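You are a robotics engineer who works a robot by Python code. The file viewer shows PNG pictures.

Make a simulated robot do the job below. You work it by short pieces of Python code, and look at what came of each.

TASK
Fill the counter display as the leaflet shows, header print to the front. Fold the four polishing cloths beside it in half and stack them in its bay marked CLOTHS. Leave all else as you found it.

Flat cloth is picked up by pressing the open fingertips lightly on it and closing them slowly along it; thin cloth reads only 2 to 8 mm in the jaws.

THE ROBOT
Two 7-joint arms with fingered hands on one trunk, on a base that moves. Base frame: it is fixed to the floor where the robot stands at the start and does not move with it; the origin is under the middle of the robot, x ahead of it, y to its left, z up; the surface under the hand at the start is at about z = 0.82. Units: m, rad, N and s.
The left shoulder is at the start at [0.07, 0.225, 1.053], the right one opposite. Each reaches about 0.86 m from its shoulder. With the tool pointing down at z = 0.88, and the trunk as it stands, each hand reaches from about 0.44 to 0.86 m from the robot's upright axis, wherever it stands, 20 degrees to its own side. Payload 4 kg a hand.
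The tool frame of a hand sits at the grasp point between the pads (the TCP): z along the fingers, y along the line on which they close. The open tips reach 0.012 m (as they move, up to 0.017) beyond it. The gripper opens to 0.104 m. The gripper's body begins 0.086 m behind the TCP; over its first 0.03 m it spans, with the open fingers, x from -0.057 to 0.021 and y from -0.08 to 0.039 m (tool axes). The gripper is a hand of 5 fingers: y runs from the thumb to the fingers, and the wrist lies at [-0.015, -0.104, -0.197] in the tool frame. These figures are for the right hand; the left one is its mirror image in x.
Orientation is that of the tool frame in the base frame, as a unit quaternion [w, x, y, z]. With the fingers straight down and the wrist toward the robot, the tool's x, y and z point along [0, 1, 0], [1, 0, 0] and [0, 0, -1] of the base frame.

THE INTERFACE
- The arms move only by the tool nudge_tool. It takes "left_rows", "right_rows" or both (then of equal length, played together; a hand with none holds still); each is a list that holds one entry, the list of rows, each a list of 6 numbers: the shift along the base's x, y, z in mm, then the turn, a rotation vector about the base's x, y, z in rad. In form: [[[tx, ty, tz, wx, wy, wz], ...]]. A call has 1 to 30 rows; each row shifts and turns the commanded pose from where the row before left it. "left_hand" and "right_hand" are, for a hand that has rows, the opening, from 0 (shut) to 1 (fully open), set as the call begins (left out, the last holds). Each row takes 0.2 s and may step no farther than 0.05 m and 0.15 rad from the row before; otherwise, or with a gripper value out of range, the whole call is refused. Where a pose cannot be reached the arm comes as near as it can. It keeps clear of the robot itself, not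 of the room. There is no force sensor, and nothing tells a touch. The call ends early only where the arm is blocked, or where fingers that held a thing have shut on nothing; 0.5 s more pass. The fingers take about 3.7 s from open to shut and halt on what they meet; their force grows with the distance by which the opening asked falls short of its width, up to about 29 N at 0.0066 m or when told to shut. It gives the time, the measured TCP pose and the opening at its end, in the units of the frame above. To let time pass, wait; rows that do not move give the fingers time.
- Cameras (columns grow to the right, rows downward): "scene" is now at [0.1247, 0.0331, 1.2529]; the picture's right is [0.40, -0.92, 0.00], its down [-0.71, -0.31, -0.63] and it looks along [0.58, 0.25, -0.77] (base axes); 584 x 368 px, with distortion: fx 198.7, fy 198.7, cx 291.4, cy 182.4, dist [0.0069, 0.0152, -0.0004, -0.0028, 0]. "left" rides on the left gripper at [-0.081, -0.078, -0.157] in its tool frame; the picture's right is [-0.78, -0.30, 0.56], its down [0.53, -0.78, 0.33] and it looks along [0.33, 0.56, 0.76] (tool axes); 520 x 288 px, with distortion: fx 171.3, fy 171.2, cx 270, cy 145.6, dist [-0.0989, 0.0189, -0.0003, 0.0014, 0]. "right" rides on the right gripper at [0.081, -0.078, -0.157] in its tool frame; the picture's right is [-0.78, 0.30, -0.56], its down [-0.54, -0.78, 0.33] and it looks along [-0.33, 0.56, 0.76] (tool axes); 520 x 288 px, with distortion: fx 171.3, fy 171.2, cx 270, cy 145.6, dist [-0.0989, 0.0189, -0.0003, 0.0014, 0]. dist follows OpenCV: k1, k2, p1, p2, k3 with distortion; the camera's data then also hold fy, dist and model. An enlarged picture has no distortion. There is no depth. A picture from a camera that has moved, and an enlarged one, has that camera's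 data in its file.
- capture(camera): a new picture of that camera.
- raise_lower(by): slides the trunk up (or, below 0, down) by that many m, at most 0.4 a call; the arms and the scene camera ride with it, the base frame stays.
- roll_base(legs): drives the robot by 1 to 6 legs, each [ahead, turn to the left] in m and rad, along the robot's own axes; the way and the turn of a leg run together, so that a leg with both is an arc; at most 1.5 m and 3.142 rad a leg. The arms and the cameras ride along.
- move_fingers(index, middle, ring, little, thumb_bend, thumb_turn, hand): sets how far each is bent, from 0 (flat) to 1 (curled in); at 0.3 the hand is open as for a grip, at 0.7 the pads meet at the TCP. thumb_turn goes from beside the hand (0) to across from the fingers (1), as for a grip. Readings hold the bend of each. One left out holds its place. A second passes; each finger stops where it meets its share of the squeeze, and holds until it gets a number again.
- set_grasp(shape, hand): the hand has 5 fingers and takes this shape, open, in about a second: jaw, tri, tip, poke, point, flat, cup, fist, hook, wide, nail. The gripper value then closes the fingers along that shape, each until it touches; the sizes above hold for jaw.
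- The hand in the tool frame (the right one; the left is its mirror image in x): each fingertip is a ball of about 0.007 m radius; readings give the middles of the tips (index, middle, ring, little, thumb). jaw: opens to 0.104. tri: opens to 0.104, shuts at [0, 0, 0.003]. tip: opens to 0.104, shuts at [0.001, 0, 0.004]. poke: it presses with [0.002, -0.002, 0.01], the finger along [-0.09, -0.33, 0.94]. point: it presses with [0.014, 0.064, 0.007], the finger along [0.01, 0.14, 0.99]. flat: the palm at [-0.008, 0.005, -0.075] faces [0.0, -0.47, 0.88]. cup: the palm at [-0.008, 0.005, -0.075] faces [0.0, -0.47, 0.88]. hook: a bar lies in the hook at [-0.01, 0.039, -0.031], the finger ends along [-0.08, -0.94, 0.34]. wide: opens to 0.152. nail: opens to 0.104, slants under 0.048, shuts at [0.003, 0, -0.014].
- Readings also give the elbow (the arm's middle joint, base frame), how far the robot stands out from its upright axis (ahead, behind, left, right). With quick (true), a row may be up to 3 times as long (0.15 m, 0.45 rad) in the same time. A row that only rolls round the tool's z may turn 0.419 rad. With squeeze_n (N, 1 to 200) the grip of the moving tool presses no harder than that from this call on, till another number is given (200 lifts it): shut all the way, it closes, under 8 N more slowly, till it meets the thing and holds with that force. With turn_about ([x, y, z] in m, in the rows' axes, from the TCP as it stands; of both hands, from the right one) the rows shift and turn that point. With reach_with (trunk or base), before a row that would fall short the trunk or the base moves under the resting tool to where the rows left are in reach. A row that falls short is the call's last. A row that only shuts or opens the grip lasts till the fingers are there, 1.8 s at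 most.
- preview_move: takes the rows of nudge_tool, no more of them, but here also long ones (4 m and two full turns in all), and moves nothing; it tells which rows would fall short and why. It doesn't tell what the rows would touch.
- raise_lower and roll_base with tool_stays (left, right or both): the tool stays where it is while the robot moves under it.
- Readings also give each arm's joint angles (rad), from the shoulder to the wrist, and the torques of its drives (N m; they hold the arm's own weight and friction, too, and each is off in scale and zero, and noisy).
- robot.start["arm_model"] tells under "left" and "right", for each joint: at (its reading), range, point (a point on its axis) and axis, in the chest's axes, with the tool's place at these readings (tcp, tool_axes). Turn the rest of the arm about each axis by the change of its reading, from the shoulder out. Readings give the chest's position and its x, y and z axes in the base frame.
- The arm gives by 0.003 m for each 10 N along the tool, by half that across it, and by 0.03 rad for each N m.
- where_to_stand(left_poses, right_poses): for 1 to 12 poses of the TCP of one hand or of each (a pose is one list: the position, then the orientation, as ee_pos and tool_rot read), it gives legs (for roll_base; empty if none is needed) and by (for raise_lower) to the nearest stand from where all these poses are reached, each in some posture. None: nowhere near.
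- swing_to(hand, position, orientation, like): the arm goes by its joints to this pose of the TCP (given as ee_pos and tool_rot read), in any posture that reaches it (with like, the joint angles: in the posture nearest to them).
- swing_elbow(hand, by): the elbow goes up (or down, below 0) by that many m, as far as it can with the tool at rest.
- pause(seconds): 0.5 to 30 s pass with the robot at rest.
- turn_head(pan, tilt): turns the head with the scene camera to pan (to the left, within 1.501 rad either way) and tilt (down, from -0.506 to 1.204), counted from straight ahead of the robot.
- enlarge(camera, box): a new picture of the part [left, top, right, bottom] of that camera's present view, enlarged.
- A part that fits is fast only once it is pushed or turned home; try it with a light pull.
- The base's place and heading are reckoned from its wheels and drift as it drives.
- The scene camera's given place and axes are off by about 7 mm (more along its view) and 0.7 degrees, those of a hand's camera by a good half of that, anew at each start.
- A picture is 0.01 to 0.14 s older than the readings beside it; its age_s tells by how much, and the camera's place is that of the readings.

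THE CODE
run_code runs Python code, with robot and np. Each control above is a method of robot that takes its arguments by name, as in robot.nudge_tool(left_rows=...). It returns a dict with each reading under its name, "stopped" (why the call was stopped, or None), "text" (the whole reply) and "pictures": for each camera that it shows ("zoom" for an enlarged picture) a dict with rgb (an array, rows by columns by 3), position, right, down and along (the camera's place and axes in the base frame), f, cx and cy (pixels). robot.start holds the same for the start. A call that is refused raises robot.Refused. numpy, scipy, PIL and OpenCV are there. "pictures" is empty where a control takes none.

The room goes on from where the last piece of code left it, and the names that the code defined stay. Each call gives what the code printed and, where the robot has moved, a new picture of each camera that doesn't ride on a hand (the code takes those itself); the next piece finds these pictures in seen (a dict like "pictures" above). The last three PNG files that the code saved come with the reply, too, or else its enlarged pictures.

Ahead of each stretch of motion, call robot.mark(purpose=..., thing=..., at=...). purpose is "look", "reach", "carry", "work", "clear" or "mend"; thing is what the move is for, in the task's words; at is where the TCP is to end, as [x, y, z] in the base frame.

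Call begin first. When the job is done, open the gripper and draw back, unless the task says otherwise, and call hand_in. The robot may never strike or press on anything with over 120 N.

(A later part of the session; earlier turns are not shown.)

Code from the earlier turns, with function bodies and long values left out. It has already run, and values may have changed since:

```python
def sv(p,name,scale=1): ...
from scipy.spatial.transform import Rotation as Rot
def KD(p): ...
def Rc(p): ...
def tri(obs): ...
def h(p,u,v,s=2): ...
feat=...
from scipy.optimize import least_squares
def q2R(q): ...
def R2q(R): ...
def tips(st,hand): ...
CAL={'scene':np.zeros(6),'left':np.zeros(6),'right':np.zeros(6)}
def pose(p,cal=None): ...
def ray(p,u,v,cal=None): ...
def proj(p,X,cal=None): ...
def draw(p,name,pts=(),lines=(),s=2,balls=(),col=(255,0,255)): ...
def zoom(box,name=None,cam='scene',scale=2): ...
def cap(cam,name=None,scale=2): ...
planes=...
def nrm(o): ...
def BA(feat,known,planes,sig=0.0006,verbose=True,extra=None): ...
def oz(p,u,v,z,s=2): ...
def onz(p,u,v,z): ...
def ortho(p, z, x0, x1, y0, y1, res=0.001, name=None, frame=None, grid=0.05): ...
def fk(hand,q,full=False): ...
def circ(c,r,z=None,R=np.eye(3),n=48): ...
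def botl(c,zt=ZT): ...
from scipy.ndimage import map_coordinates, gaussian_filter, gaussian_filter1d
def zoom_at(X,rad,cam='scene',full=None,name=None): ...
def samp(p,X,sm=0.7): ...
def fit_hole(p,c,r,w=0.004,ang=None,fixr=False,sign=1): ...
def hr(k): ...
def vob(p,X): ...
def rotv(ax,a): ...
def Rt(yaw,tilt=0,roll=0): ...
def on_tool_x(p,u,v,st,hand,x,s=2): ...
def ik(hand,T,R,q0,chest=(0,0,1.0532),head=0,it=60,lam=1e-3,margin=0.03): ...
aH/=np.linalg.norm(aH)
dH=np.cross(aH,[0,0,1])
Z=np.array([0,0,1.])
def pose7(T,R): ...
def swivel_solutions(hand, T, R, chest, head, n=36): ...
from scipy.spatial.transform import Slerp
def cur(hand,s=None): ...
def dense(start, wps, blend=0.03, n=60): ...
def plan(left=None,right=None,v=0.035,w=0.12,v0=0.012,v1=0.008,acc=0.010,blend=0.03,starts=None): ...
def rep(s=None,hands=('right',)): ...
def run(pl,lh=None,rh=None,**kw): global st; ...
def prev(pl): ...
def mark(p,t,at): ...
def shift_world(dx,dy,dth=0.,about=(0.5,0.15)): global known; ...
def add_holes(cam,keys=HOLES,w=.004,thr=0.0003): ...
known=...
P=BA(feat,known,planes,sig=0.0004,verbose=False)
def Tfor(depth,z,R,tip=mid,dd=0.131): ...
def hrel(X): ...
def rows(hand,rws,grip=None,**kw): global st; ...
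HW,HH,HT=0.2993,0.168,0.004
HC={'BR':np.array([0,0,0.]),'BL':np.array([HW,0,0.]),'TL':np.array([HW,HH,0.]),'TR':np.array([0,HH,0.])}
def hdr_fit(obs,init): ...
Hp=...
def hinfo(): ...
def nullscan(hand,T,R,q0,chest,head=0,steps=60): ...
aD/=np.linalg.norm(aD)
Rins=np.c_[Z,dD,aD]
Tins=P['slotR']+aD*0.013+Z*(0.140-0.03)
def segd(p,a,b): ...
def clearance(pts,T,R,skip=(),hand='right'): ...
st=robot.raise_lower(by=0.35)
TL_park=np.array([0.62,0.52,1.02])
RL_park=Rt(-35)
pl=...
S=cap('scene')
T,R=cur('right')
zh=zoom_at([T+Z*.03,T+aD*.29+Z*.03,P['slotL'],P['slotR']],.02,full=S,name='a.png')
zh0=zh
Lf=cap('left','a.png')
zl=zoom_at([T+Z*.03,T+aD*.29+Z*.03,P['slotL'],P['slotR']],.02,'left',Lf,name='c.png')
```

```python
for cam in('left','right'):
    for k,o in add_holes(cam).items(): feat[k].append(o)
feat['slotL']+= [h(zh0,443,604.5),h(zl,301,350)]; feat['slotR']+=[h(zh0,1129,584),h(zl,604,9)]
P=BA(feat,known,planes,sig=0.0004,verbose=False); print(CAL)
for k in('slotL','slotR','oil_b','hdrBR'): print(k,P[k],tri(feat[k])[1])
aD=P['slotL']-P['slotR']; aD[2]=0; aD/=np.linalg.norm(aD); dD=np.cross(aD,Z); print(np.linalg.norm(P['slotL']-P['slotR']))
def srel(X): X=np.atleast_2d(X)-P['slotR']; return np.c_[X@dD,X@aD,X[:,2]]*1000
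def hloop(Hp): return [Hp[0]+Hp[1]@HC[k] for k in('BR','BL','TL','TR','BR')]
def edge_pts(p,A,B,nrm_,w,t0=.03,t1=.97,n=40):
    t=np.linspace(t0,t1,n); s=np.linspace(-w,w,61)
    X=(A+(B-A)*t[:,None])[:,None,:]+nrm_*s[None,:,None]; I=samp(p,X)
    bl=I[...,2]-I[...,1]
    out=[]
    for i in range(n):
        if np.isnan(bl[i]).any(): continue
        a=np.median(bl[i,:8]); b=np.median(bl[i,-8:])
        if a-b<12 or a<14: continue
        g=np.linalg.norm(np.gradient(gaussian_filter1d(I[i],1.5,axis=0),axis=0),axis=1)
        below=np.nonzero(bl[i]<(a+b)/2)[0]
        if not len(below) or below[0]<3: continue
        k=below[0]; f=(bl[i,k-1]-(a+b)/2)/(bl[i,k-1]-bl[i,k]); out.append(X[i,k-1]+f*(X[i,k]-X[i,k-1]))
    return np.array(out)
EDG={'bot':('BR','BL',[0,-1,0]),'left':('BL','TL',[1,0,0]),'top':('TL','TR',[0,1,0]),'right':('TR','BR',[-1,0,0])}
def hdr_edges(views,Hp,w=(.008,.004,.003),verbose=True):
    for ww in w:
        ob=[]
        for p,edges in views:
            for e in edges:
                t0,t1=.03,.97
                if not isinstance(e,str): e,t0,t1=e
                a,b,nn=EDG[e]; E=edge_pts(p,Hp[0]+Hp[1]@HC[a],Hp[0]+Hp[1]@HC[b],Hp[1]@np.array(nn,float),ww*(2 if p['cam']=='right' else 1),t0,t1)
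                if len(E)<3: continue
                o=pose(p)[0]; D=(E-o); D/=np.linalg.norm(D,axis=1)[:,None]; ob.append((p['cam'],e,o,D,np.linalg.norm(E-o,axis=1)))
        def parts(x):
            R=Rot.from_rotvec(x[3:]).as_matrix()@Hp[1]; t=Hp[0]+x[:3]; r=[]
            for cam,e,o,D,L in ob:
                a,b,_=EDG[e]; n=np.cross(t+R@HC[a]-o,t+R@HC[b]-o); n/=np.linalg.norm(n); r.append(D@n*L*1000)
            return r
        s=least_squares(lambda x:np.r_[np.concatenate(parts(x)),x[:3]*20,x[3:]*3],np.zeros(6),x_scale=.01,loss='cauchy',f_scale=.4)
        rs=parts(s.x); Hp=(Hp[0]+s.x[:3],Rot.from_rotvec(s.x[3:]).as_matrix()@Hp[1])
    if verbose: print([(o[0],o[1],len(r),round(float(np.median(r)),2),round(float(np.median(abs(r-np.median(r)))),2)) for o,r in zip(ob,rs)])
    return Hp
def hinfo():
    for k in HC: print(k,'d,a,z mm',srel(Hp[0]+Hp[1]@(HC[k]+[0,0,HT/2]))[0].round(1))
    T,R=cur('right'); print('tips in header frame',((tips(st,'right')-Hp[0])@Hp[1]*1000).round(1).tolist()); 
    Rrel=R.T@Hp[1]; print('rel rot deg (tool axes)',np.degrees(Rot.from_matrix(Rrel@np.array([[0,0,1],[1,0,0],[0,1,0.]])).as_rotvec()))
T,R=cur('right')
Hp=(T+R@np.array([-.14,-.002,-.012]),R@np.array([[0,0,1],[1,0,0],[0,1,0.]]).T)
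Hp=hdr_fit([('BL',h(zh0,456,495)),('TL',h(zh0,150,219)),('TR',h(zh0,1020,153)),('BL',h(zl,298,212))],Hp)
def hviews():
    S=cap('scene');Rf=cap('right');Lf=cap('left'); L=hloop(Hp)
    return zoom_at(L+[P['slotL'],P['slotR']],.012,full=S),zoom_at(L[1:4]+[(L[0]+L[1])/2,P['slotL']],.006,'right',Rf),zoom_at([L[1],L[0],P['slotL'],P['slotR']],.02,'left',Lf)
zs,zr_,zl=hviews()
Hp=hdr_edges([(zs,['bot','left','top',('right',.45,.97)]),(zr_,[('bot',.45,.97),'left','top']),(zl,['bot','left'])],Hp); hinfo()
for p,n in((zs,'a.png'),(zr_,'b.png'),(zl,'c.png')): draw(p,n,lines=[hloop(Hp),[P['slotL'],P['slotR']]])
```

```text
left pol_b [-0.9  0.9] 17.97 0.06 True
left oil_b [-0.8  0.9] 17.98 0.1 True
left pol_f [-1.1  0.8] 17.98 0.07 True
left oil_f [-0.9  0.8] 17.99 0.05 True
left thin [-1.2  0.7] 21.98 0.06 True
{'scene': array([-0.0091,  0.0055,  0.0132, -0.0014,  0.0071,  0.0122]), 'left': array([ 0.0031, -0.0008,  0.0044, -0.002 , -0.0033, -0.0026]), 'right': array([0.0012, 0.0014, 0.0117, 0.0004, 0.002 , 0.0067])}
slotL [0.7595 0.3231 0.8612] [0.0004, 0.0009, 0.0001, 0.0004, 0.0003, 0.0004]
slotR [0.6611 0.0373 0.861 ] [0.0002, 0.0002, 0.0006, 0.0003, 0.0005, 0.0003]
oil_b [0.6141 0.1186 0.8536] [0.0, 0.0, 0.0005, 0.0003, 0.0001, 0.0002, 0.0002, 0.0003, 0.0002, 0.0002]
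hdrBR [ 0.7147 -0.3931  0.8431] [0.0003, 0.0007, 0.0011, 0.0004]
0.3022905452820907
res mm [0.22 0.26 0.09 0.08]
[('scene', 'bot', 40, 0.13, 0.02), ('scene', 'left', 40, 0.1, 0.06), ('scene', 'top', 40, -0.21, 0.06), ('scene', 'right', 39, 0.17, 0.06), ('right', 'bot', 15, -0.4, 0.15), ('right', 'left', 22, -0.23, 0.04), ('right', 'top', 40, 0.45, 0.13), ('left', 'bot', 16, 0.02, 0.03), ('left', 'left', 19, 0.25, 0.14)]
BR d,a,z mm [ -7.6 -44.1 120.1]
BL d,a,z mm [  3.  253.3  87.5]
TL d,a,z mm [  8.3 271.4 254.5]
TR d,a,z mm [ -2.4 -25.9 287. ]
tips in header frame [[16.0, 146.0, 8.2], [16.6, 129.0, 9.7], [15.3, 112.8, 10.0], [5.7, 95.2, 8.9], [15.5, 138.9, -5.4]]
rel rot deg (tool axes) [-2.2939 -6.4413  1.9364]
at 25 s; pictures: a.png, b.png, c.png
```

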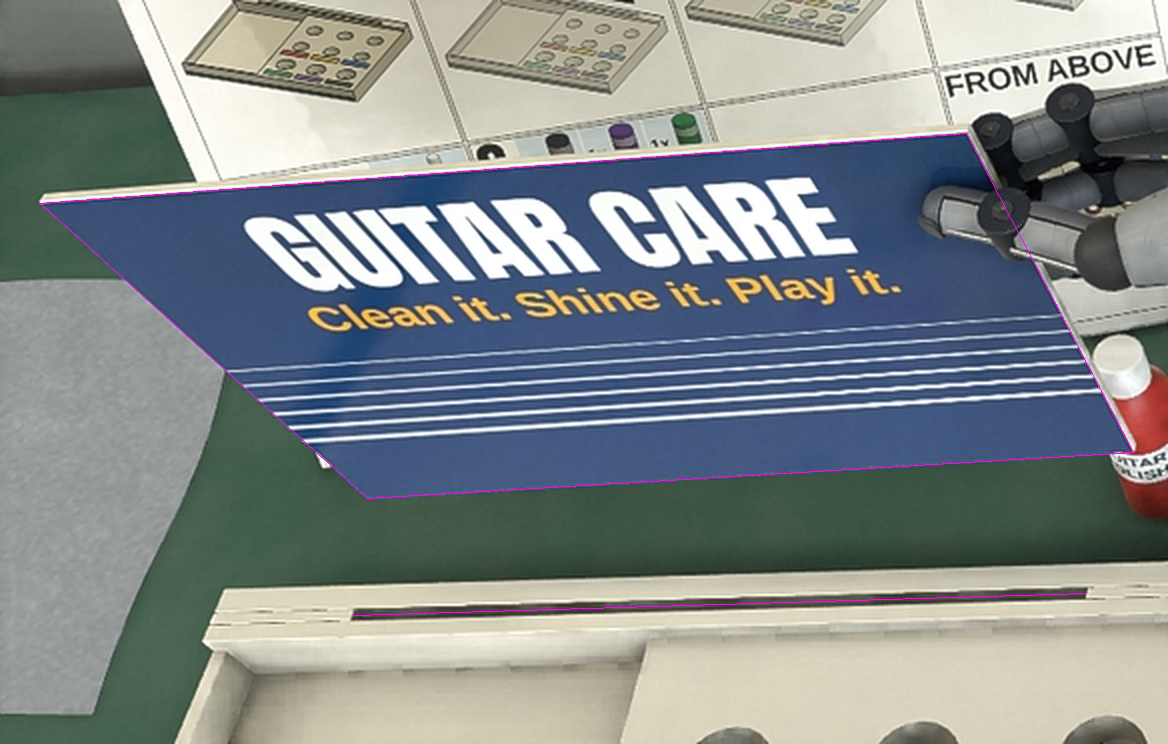

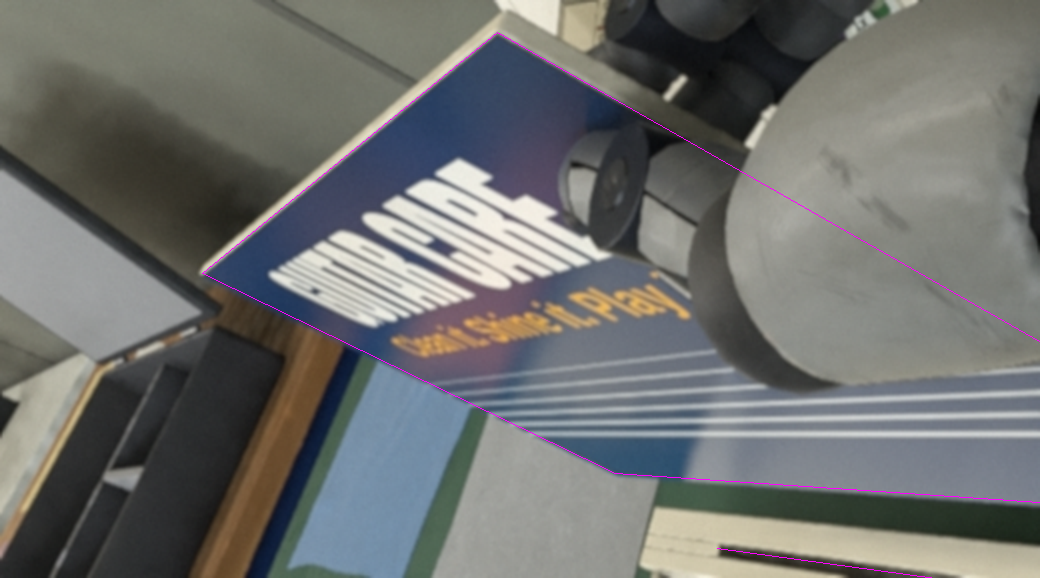

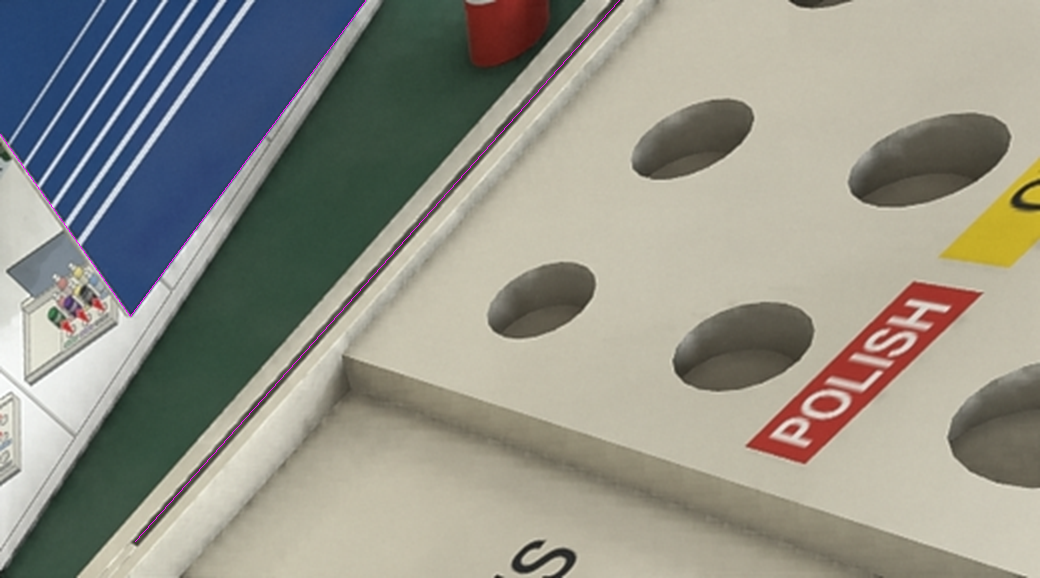

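```python
def hdr_target(tilt,aL,zL,dL=0.,dR=0.):
    # mid-thickness bottom-left corner at (dL,aL,zL) [m] in slot frame; tilt deg with left end low
    yaw=np.arcsin((dL-dR)/HW)
    x=aD*np.cos(yaw)+dD*np.sin(yaw); n=np.cross(x,Z); t=np.radians(tilt)
    xx=x*np.cos(t)-Z*np.sin(t); yy=Z*np.cos(t)+x*np.sin(t); Rh=np.c_[xx,yy,np.cross(xx,yy)]
    BL=P['slotR']+dD*dL+aD*aL+Z*zL
    return BL-Rh@(HC['BL']+[0,0,HT/2]),Rh
def tool_for(Ht):
    T,R=cur('right'); dR=Ht[1]@Hp[1].T; return Ht[0]+dR@(T-Hp[0]),dR@R
def moved(Hp,s0,s1):
    T0,R0=cur('right',s0);T1,R1=cur('right',s1); dR=R1@R0.T; return T1+dR@(Hp[0]-T0),dR@Hp[1]
ch=np.array(st['chest position'])
for nm,Ht in(('hover',hdr_target(2.5,.3007,.008)),('deep',hdr_target(2.5,.3007,-.03)),('level',hdr_target(0,.3007,-.03))):
    Tt,Rt_=tool_for(Ht); q,e,pts=ik('right',Tt,Rt_,st['right_joint angles'],ch); print(nm,Tt,np.round(q,2),np.round(pts[3],3),np.round(pts[5],3),clearance(pts,Tt,Rt_))
Tt,Rt_=tool_for(hdr_target(2.5,.3007,.008))
pl=plan(right=[(Tt+Z*.03,Rt_),(Tt,Rt_)],v=.022,v1=.005,acc=.004)
prev(pl); s0=st
mark('carry','header',Tt-Z*.04)
run(pl); rep(); Hp=moved(Hp,s0,st)
zs,zr_,zl=hviews()
VE=lambda:[(zs,['bot','left','top',('right',.45,.97)]),(zr_,[('bot',.45,.97),'left','top']),(zl,['bot','left'])]
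Hp=hdr_edges(VE(),Hp); hinfo()
for p,n in((zs,'a.png'),(zr_,'b.png'),(zl,'c.png')): draw(p,n,lines=[hloop(Hp),[P['slotL'],P['slotR']]])
```

```text
hover [0.6696 0.0556 1.0206] [ 0.5   0.27 -1.14  1.12  0.99  0.5   1.24] [ 0.313 -0.296  1.123] [ 0.514 -0.102  0.989] (np.float64(0.07), 'purple', 2)
deep [0.6696 0.0556 0.9826] [ 0.54  0.21 -1.25  0.91  0.95  0.64  1.36] [ 0.324 -0.275  1.126] [ 0.514 -0.102  0.951] (np.float64(0.034), 'purple', 2)
level [0.6675 0.0496 0.9702] [ 0.55  0.17 -1.29  0.78  0.91  0.75  1.47] [ 0.327 -0.261  1.125] [ 0.513 -0.107  0.93 ] (np.float64(0.018), 'purple', 2)
every row is in reach
right fingertips at the last pose, as now bent (base frame): [[0.674, 0.058, 1.027], [0.676, 0.057, 1.01], [0.675, 0.055, 0.994], [0.671, 0.045, 0.977], [0.662, 0.061, 1.021]]
right rows 8 err mm [-0.3 -0.4  0.2] deg [0.04 0.44 0.1 ]
right tcp [0.6693 0.0552 1.0208] w 0.0 elbow [0.305, -0.293, 1.118] q [0.468, 0.26, -1.077, 1.122, 0.902, 0.463, 1.283]
t 27.3 stopped None chest [0.0812, 0.0003, 1.4027] base [0.0797, 0.0037, 0.002]
[('scene', 'bot', 40, 0.12, 0.07), ('scene', 'left', 40, 0.01, 0.05), ('scene', 'top', 40, -0.14, 0.03), ('scene', 'right', 39, 0.3, 0.11), ('right', 'left', 9, -0.09, 0.17), ('right', 'top', 40, 0.14, 0.06), ('left', 'bot', 35, -0.06, 0.13), ('left', 'left', 40, 0.34, 0.12)]
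BR d,a,z mm [-1.6 -2.3 21.9]
BL d,a,z mm [ -9.1 296.2   1.3]
TL d,a,z mm [ -6.2 307.9 168.8]
TR d,a,z mm [  1.2   9.4 189.5]
tips in header frame [[15.6, 146.0, 7.6], [16.5, 129.1, 9.3], [16.0, 112.6, 7.9], [5.4, 94.5, 9.2], [15.6, 138.9, -5.9]]
rel rot deg (tool axes) [-1.0137 -7.7707  2.5979]
at 27 s; pictures: scene, a.png, b.png, c.png
```

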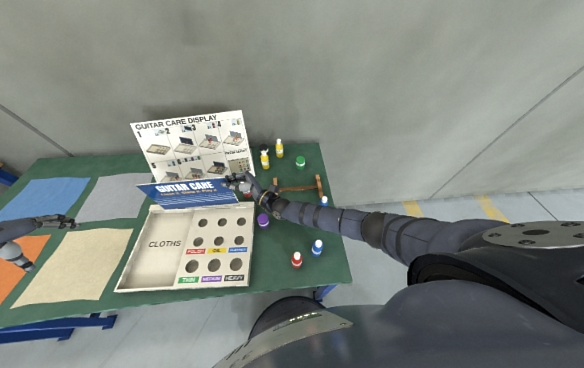

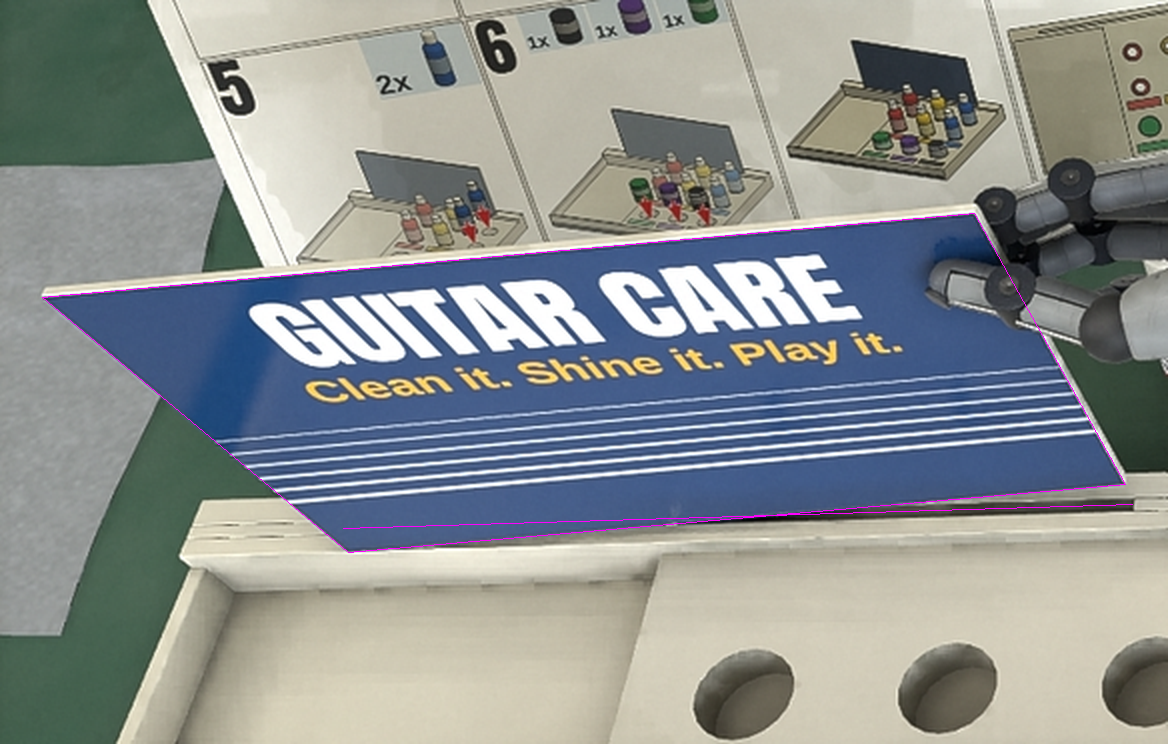

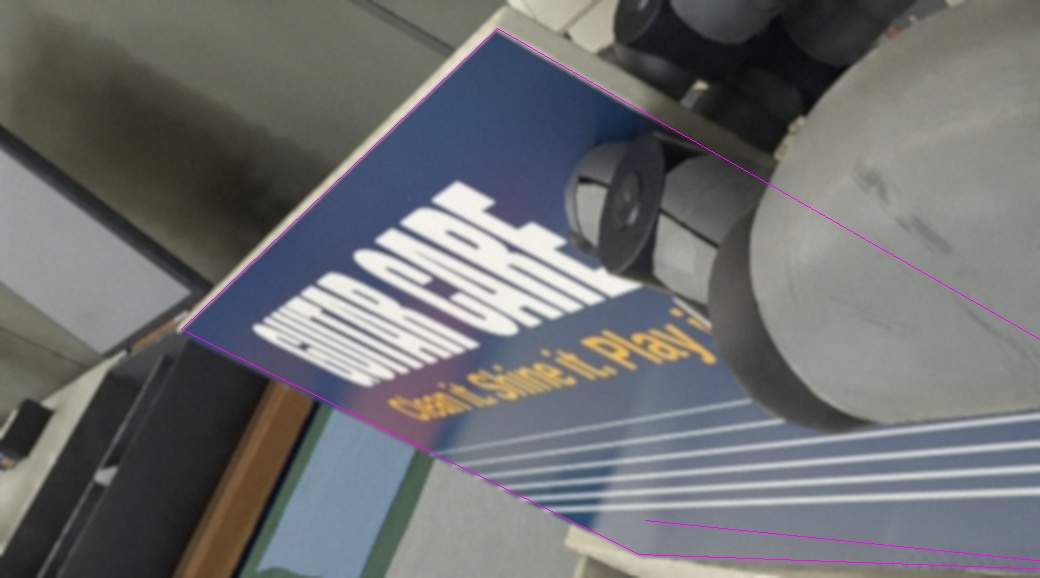

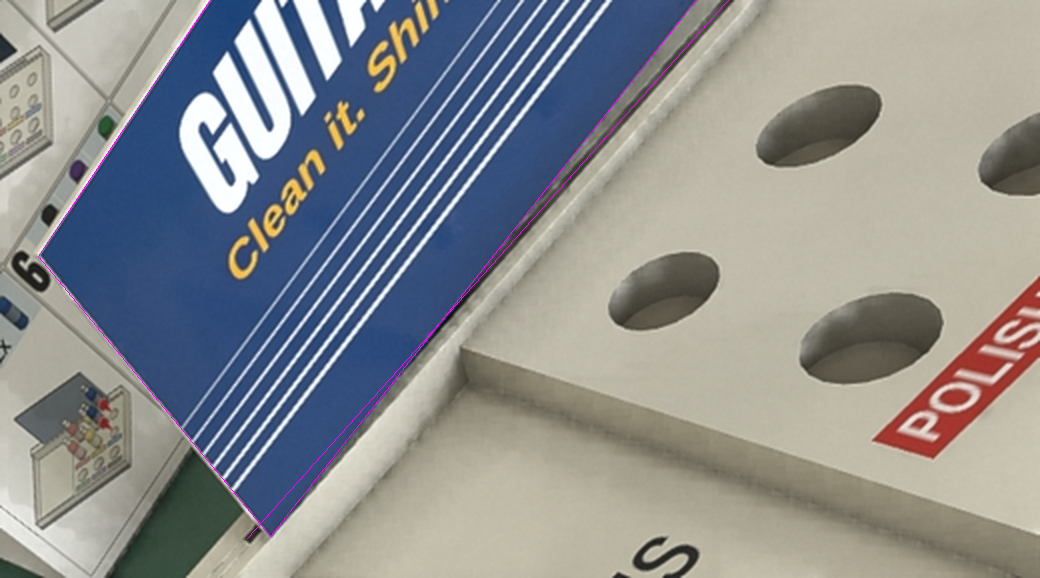

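```python
w1=tool_for(hdr_target(3.9,.2975,-.0005,dL=-.003,dR=-.0005)); w2=tool_for(hdr_target(3.9,.298,-.004,dL=.003,dR=0))
pl=plan(right=[w1,w2],v=.002,v0=.002,v1=.002,w=.008,blend=.001)
print(pl['right']['rows']); s0=st
mark('work','header',w2[0])
run(pl); rep(); Hp=moved(Hp,s0,st)
def hlook(w=(.008,.004,.003)):
    global zs,zr_,zl,Hp
    zs,zr_,zl=hviews(); Hp=hdr_edges(VE(),Hp,w); hinfo()
    for p,n in((zs,'a.png'),(zr_,'b.png'),(zl,'c.png')): draw(p,n,lines=[hloop(Hp)])
hlook()
zoom_at(P['slotL'],.02,'left',name='b.png'); zoom_at(P['slotL']-aD*.03,.02,'scene',name='c.png')
```

```text
[[-0.2173  0.369  -0.5787 -0.0014 -0.0053 -0.0045]
 [-0.2173  0.369  -0.5787 -0.0014 -0.0053 -0.0045]
 [-0.1443  0.3093 -0.5965 -0.0014 -0.0053 -0.0045]
 [ 0.0752  0.2413 -1.0178 -0.0006 -0.0022 -0.006 ]
 [ 0.3878  0.0629 -1.3489  0.     -0.     -0.0071]
 [ 0.3918  0.0596 -1.35   -0.      0.     -0.0071]]
right rows 6 err mm [ 0.3  0.5 -0.4] deg [-0.15 -0.18  0.09]
right tcp [0.6699 0.0571 1.0149] w 0.0 elbow [0.3, -0.284, 1.114] q [0.45, 0.23, -1.056, 1.091, 0.897, 0.492, 1.243]
t 28.9 stopped None chest [0.0811, 0.0003, 1.4027] base [0.0797, 0.0037, 0.002]
[('scene', 'bot', 31, 0.13, 0.05), ('scene', 'left', 37, 0.04, 0.03), ('scene', 'top', 40, -0.14, 0.05), ('scene', 'right', 40, 0.32, 0.07), ('right', 'left', 5, -0.34, 0.05), ('right', 'top', 40, 0.24, 0.12), ('left', 'bot', 33, 0.08, 0.11), ('left', 'left', 38, 0.29, 0.07)]
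BR d,a,z mm [ 1.6  0.  15.7]
BL d,a,z mm [  0.4 298.7  -4.3]
TL d,a,z mm [ -0.7 309.9 163.3]
TR d,a,z mm [  0.5  11.2 183.3]
tips in header frame [[15.6, 146.3, 7.4], [16.4, 130.3, 7.7], [15.2, 111.4, 9.3], [6.3, 95.7, 8.3], [15.5, 139.3, -5.0]]
rel rot deg (tool axes) [-0.2752 -7.6002  2.4548]
at 29 s; pictures: scene, a.png, b.png, c.png
```

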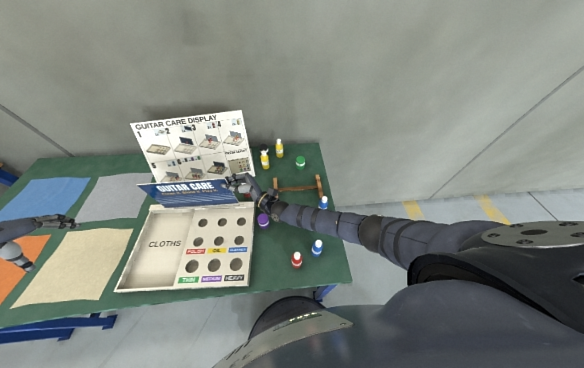

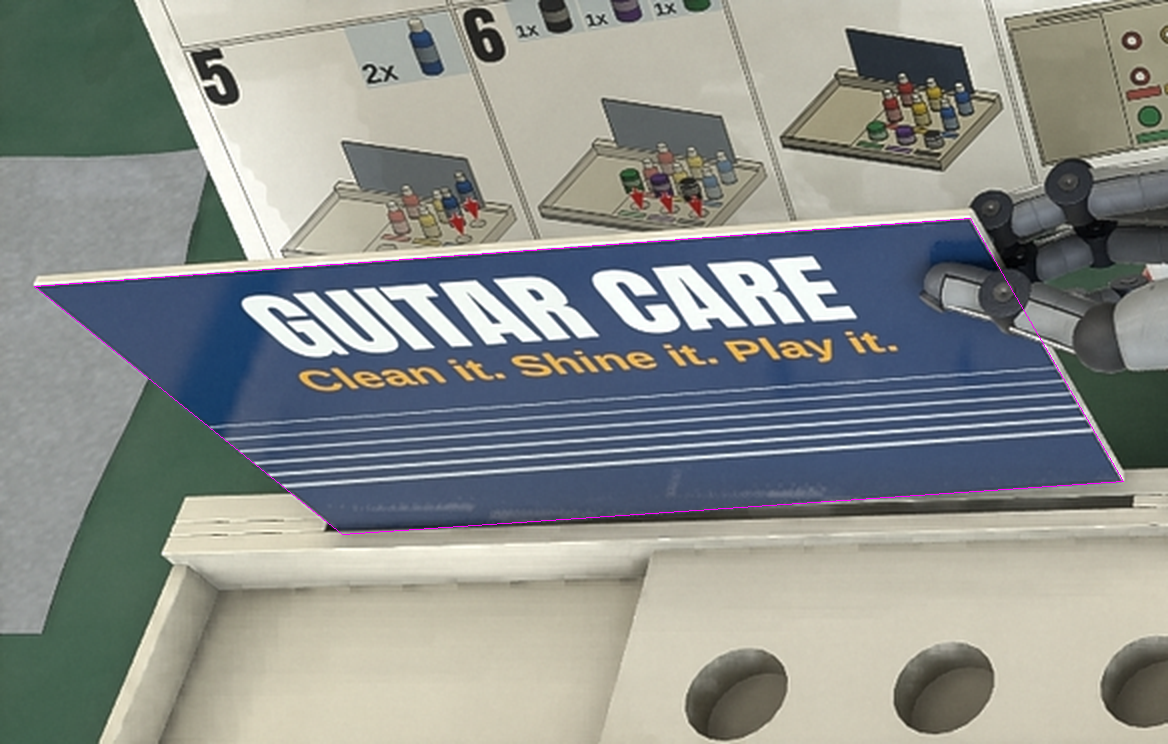

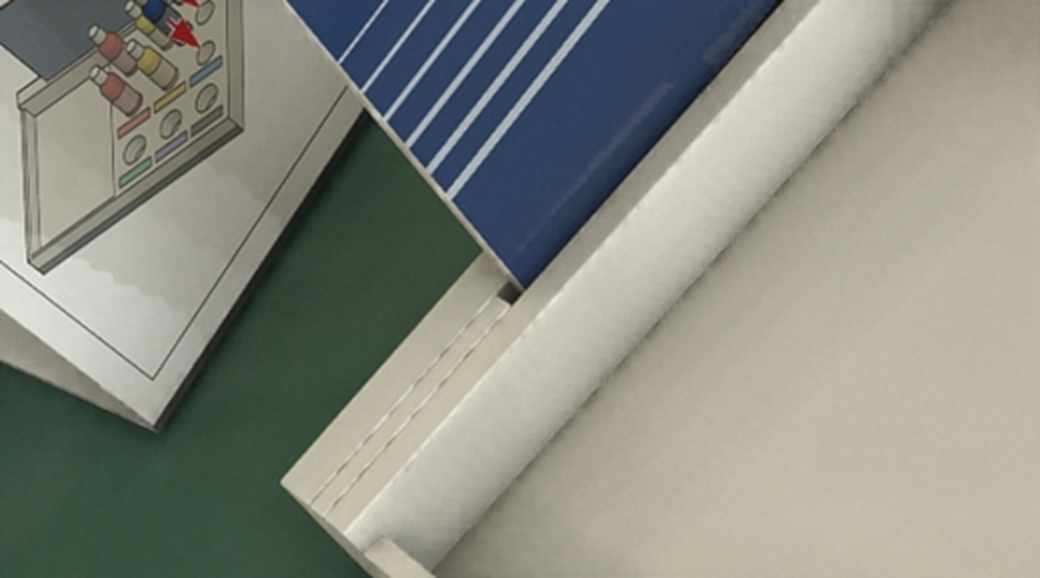

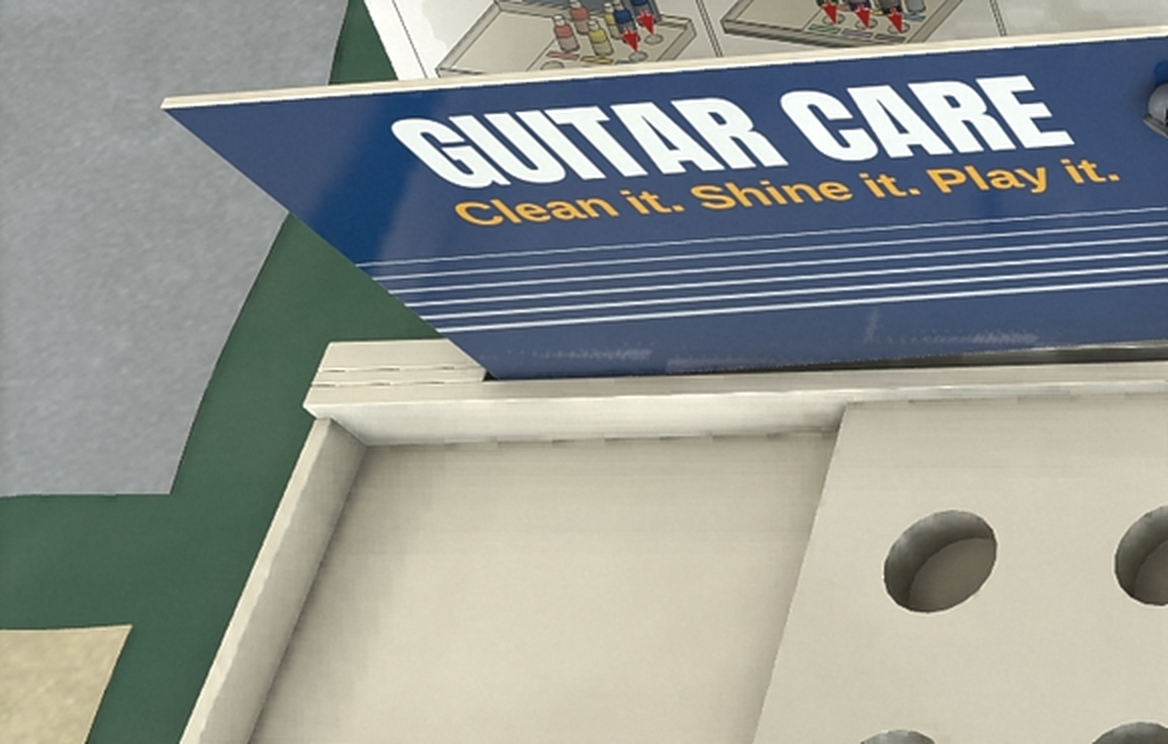

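```python
w1=tool_for(hdr_target(3.0,.3006,-.012,dL=.0003,dR=.0002)); w2=tool_for(hdr_target(2.2,.3006,-.018,dL=.0003,dR=0.0002))
pl=plan(right=[w1,w2],v=.0035,v0=.003,v1=.002,w=.012,blend=.002)
s0=st
run(pl); rep(); Hp=moved(Hp,s0,st)
VE=lambda:[(zs,[('left',.2,.97),'top',('right',.3,.85)]),(zr_,[('left',.2,.97),'top']),(zl,[('left',.2,.97),('top',.03,.5)])]
hlook(); zoom_at(P['slotR'],.02,'scene',name='b.png')
```

```text
right rows 7 err mm [0.3 0.1 0.3] deg [-0.08  0.13 -0.33]
right tcp [0.669  0.055  0.9936] w 0.0 elbow [0.306, -0.271, 1.115] q [0.469, 0.192, -1.11, 0.958, 0.864, 0.604, 1.337]
t 30.6 stopped None chest [0.0812, 0.0003, 1.4027] base [0.0797, 0.0037, 0.002]
[('scene', 'left', 38, 0.1, 0.11), ('scene', 'top', 40, -0.12, 0.06), ('scene', 'right', 31, 0.15, 0.05), ('right', 'left', 23, -0.29, 0.07), ('right', 'top', 40, 0.16, 0.12), ('left', 'left', 40, 0.09, 0.11), ('left', 'top', 27, -0.08, 0.03)]
BR d,a,z mm [-1.7  1.3 -6.2]
BL d,a,z mm [ -0.3 300.3 -18.5]
TL d,a,z mm [  2.2 307.2 149.4]
TR d,a,z mm [  0.8   8.2 161.7]
tips in header frame [[15.6, 146.4, 7.4], [16.5, 130.5, 7.8], [16.5, 111.6, 8.7], [6.4, 95.8, 8.9], [15.6, 139.3, -5.0]]
rel rot deg (tool axes) [-0.2433 -7.6366  3.2138]
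at 31 s; pictures: scene, a.png, c.png, b.png
```

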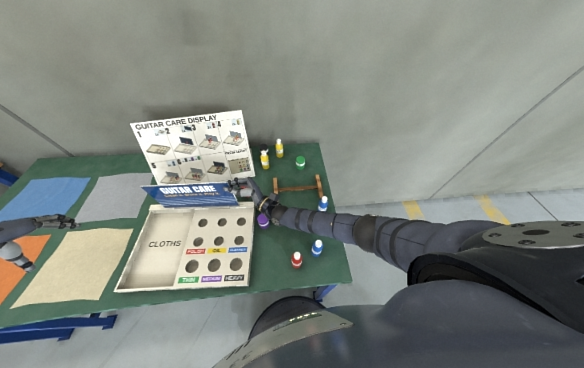

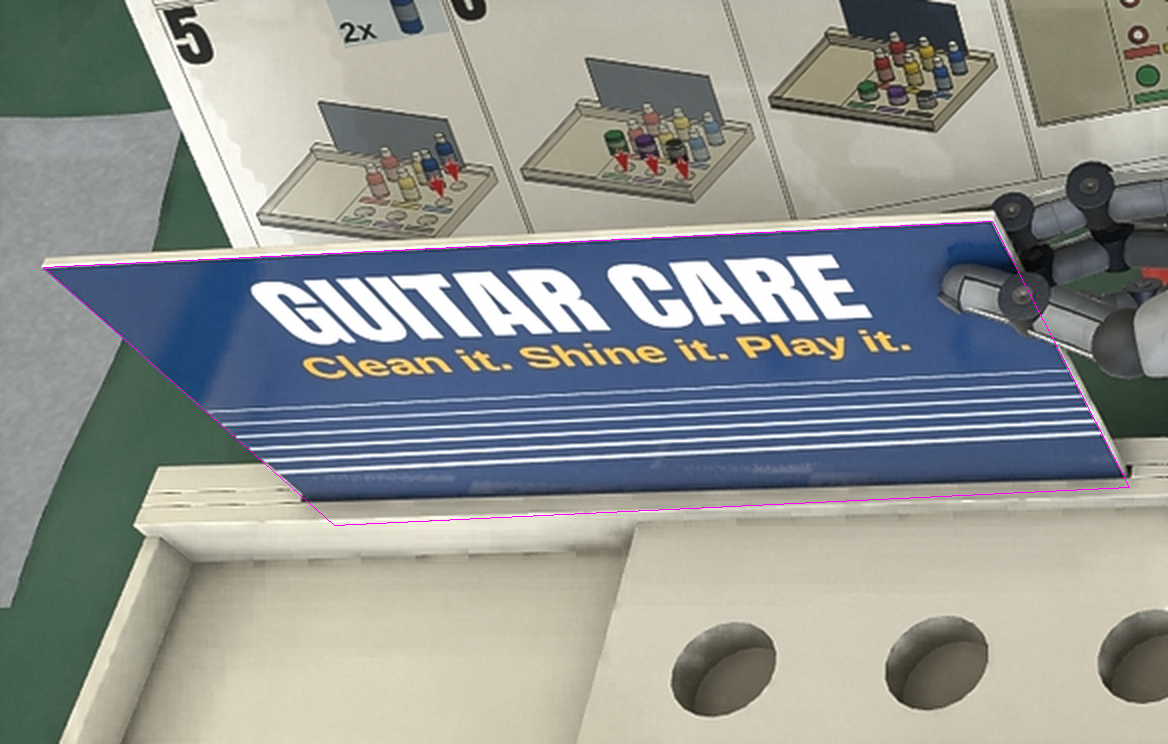

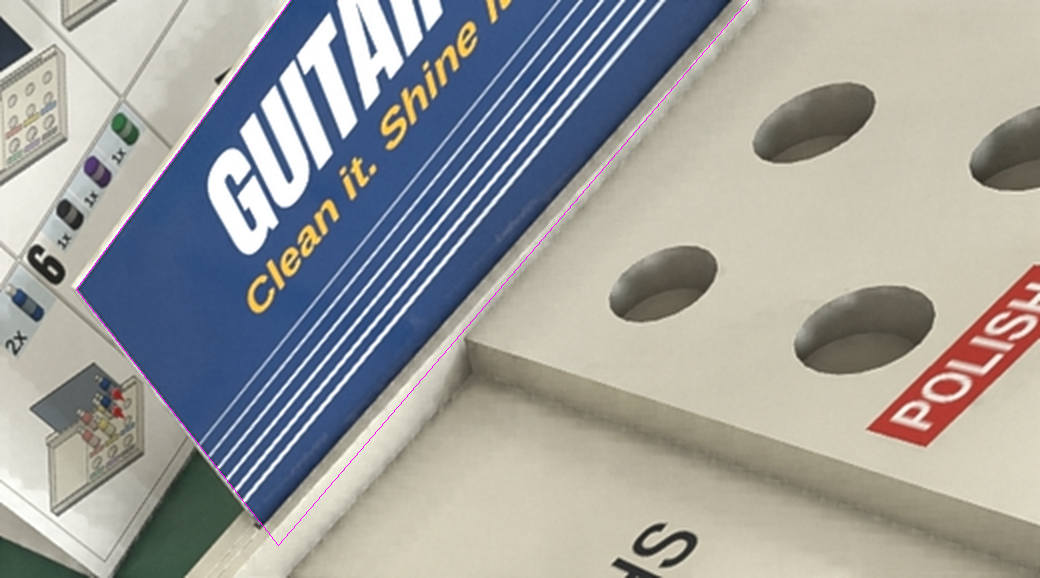

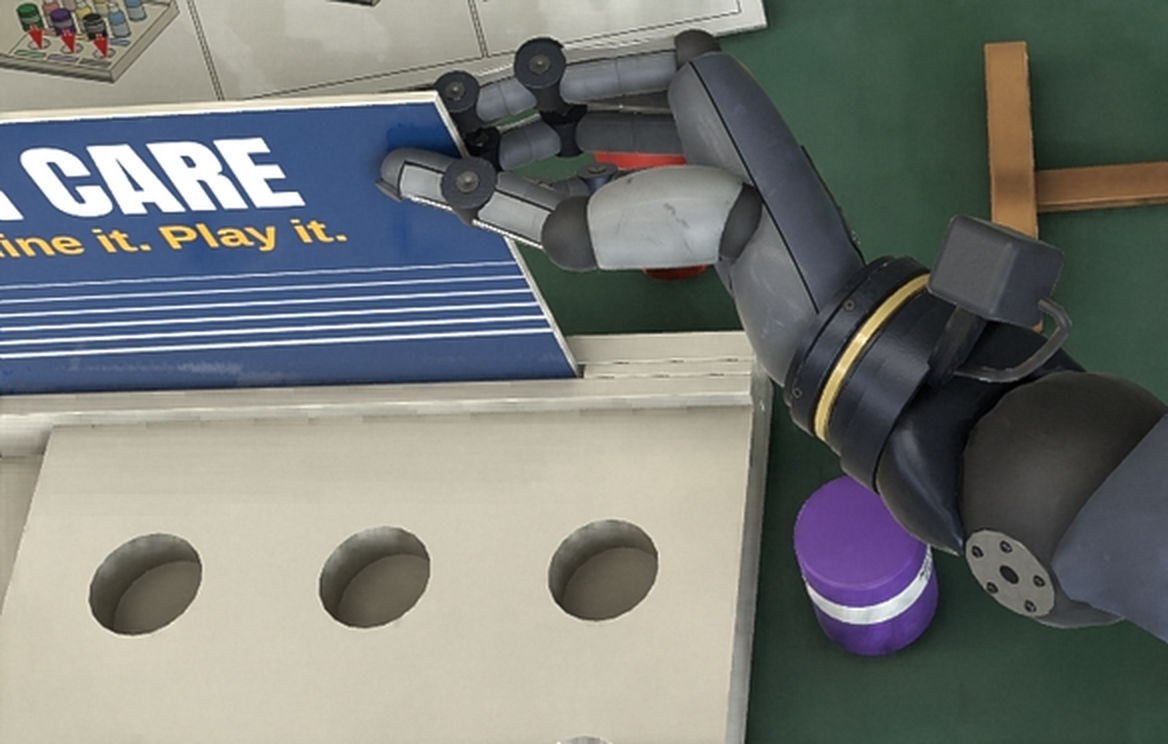

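```python
T,R=cur('right')
pl=plan(right=[(T-Z*.010-aD*.0005,R),(T-Z*.021-aD*.0045,R)],v=.004,v0=.003,v1=.002,blend=.003)
s0=st; run(pl); rep(); Hp=moved(Hp,s0,st); print(st['right_joint torques'])
VE=lambda:[(zs,[('left',.25,.97),'top',('right',.3,.85)]),(zr_,[('left',.25,.97),'top']),(zl,[('left',.25,.97),('top',.03,.6)])]
hlook(w=(.014,.006,.003))
```

```text
right rows 6 err mm [-0.5  0.1 -0.1] deg [ 0.23 -0.04  0.01]
right tcp [0.667  0.0508 0.9725] w 0.0 elbow [0.311, -0.26, 1.116] q [0.485, 0.159, -1.154, 0.836, 0.831, 0.684, 1.41]
t 32.2 stopped None chest [0.0811, 0.0001, 1.4027] base [0.0797, 0.0037, 0.002]
[10.7, -2.33, 2.75, 6.58, -0.35, 1.41, -0.35]
[('scene', 'left', 37, 0.1, 0.12), ('scene', 'top', 40, -0.1, 0.05), ('scene', 'right', 26, 0.17, 0.05), ('right', 'left', 14, -0.31, 0.07), ('right', 'top', 40, 0.16, 0.11), ('left', 'left', 40, 0.09, 0.11), ('left', 'top', 25, -0.08, 0.05)]
BR d,a,z mm [ -1.6   1.5 -27.6]
BL d,a,z mm [ -0.8 300.8 -28.8]
TL d,a,z mm [  0.6 301.5 139.2]
TR d,a,z mm [ -0.3   2.2 140.4]
tips in header frame [[15.7, 145.9, 7.6], [17.9, 129.9, 8.5], [17.0, 112.0, 9.1], [5.2, 94.1, 8.9], [15.9, 139.0, -4.6]]
rel rot deg (tool axes) [-0.1489 -5.7384  2.788 ]
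at 32 s; pictures: scene, a.png, b.png, c.png
```

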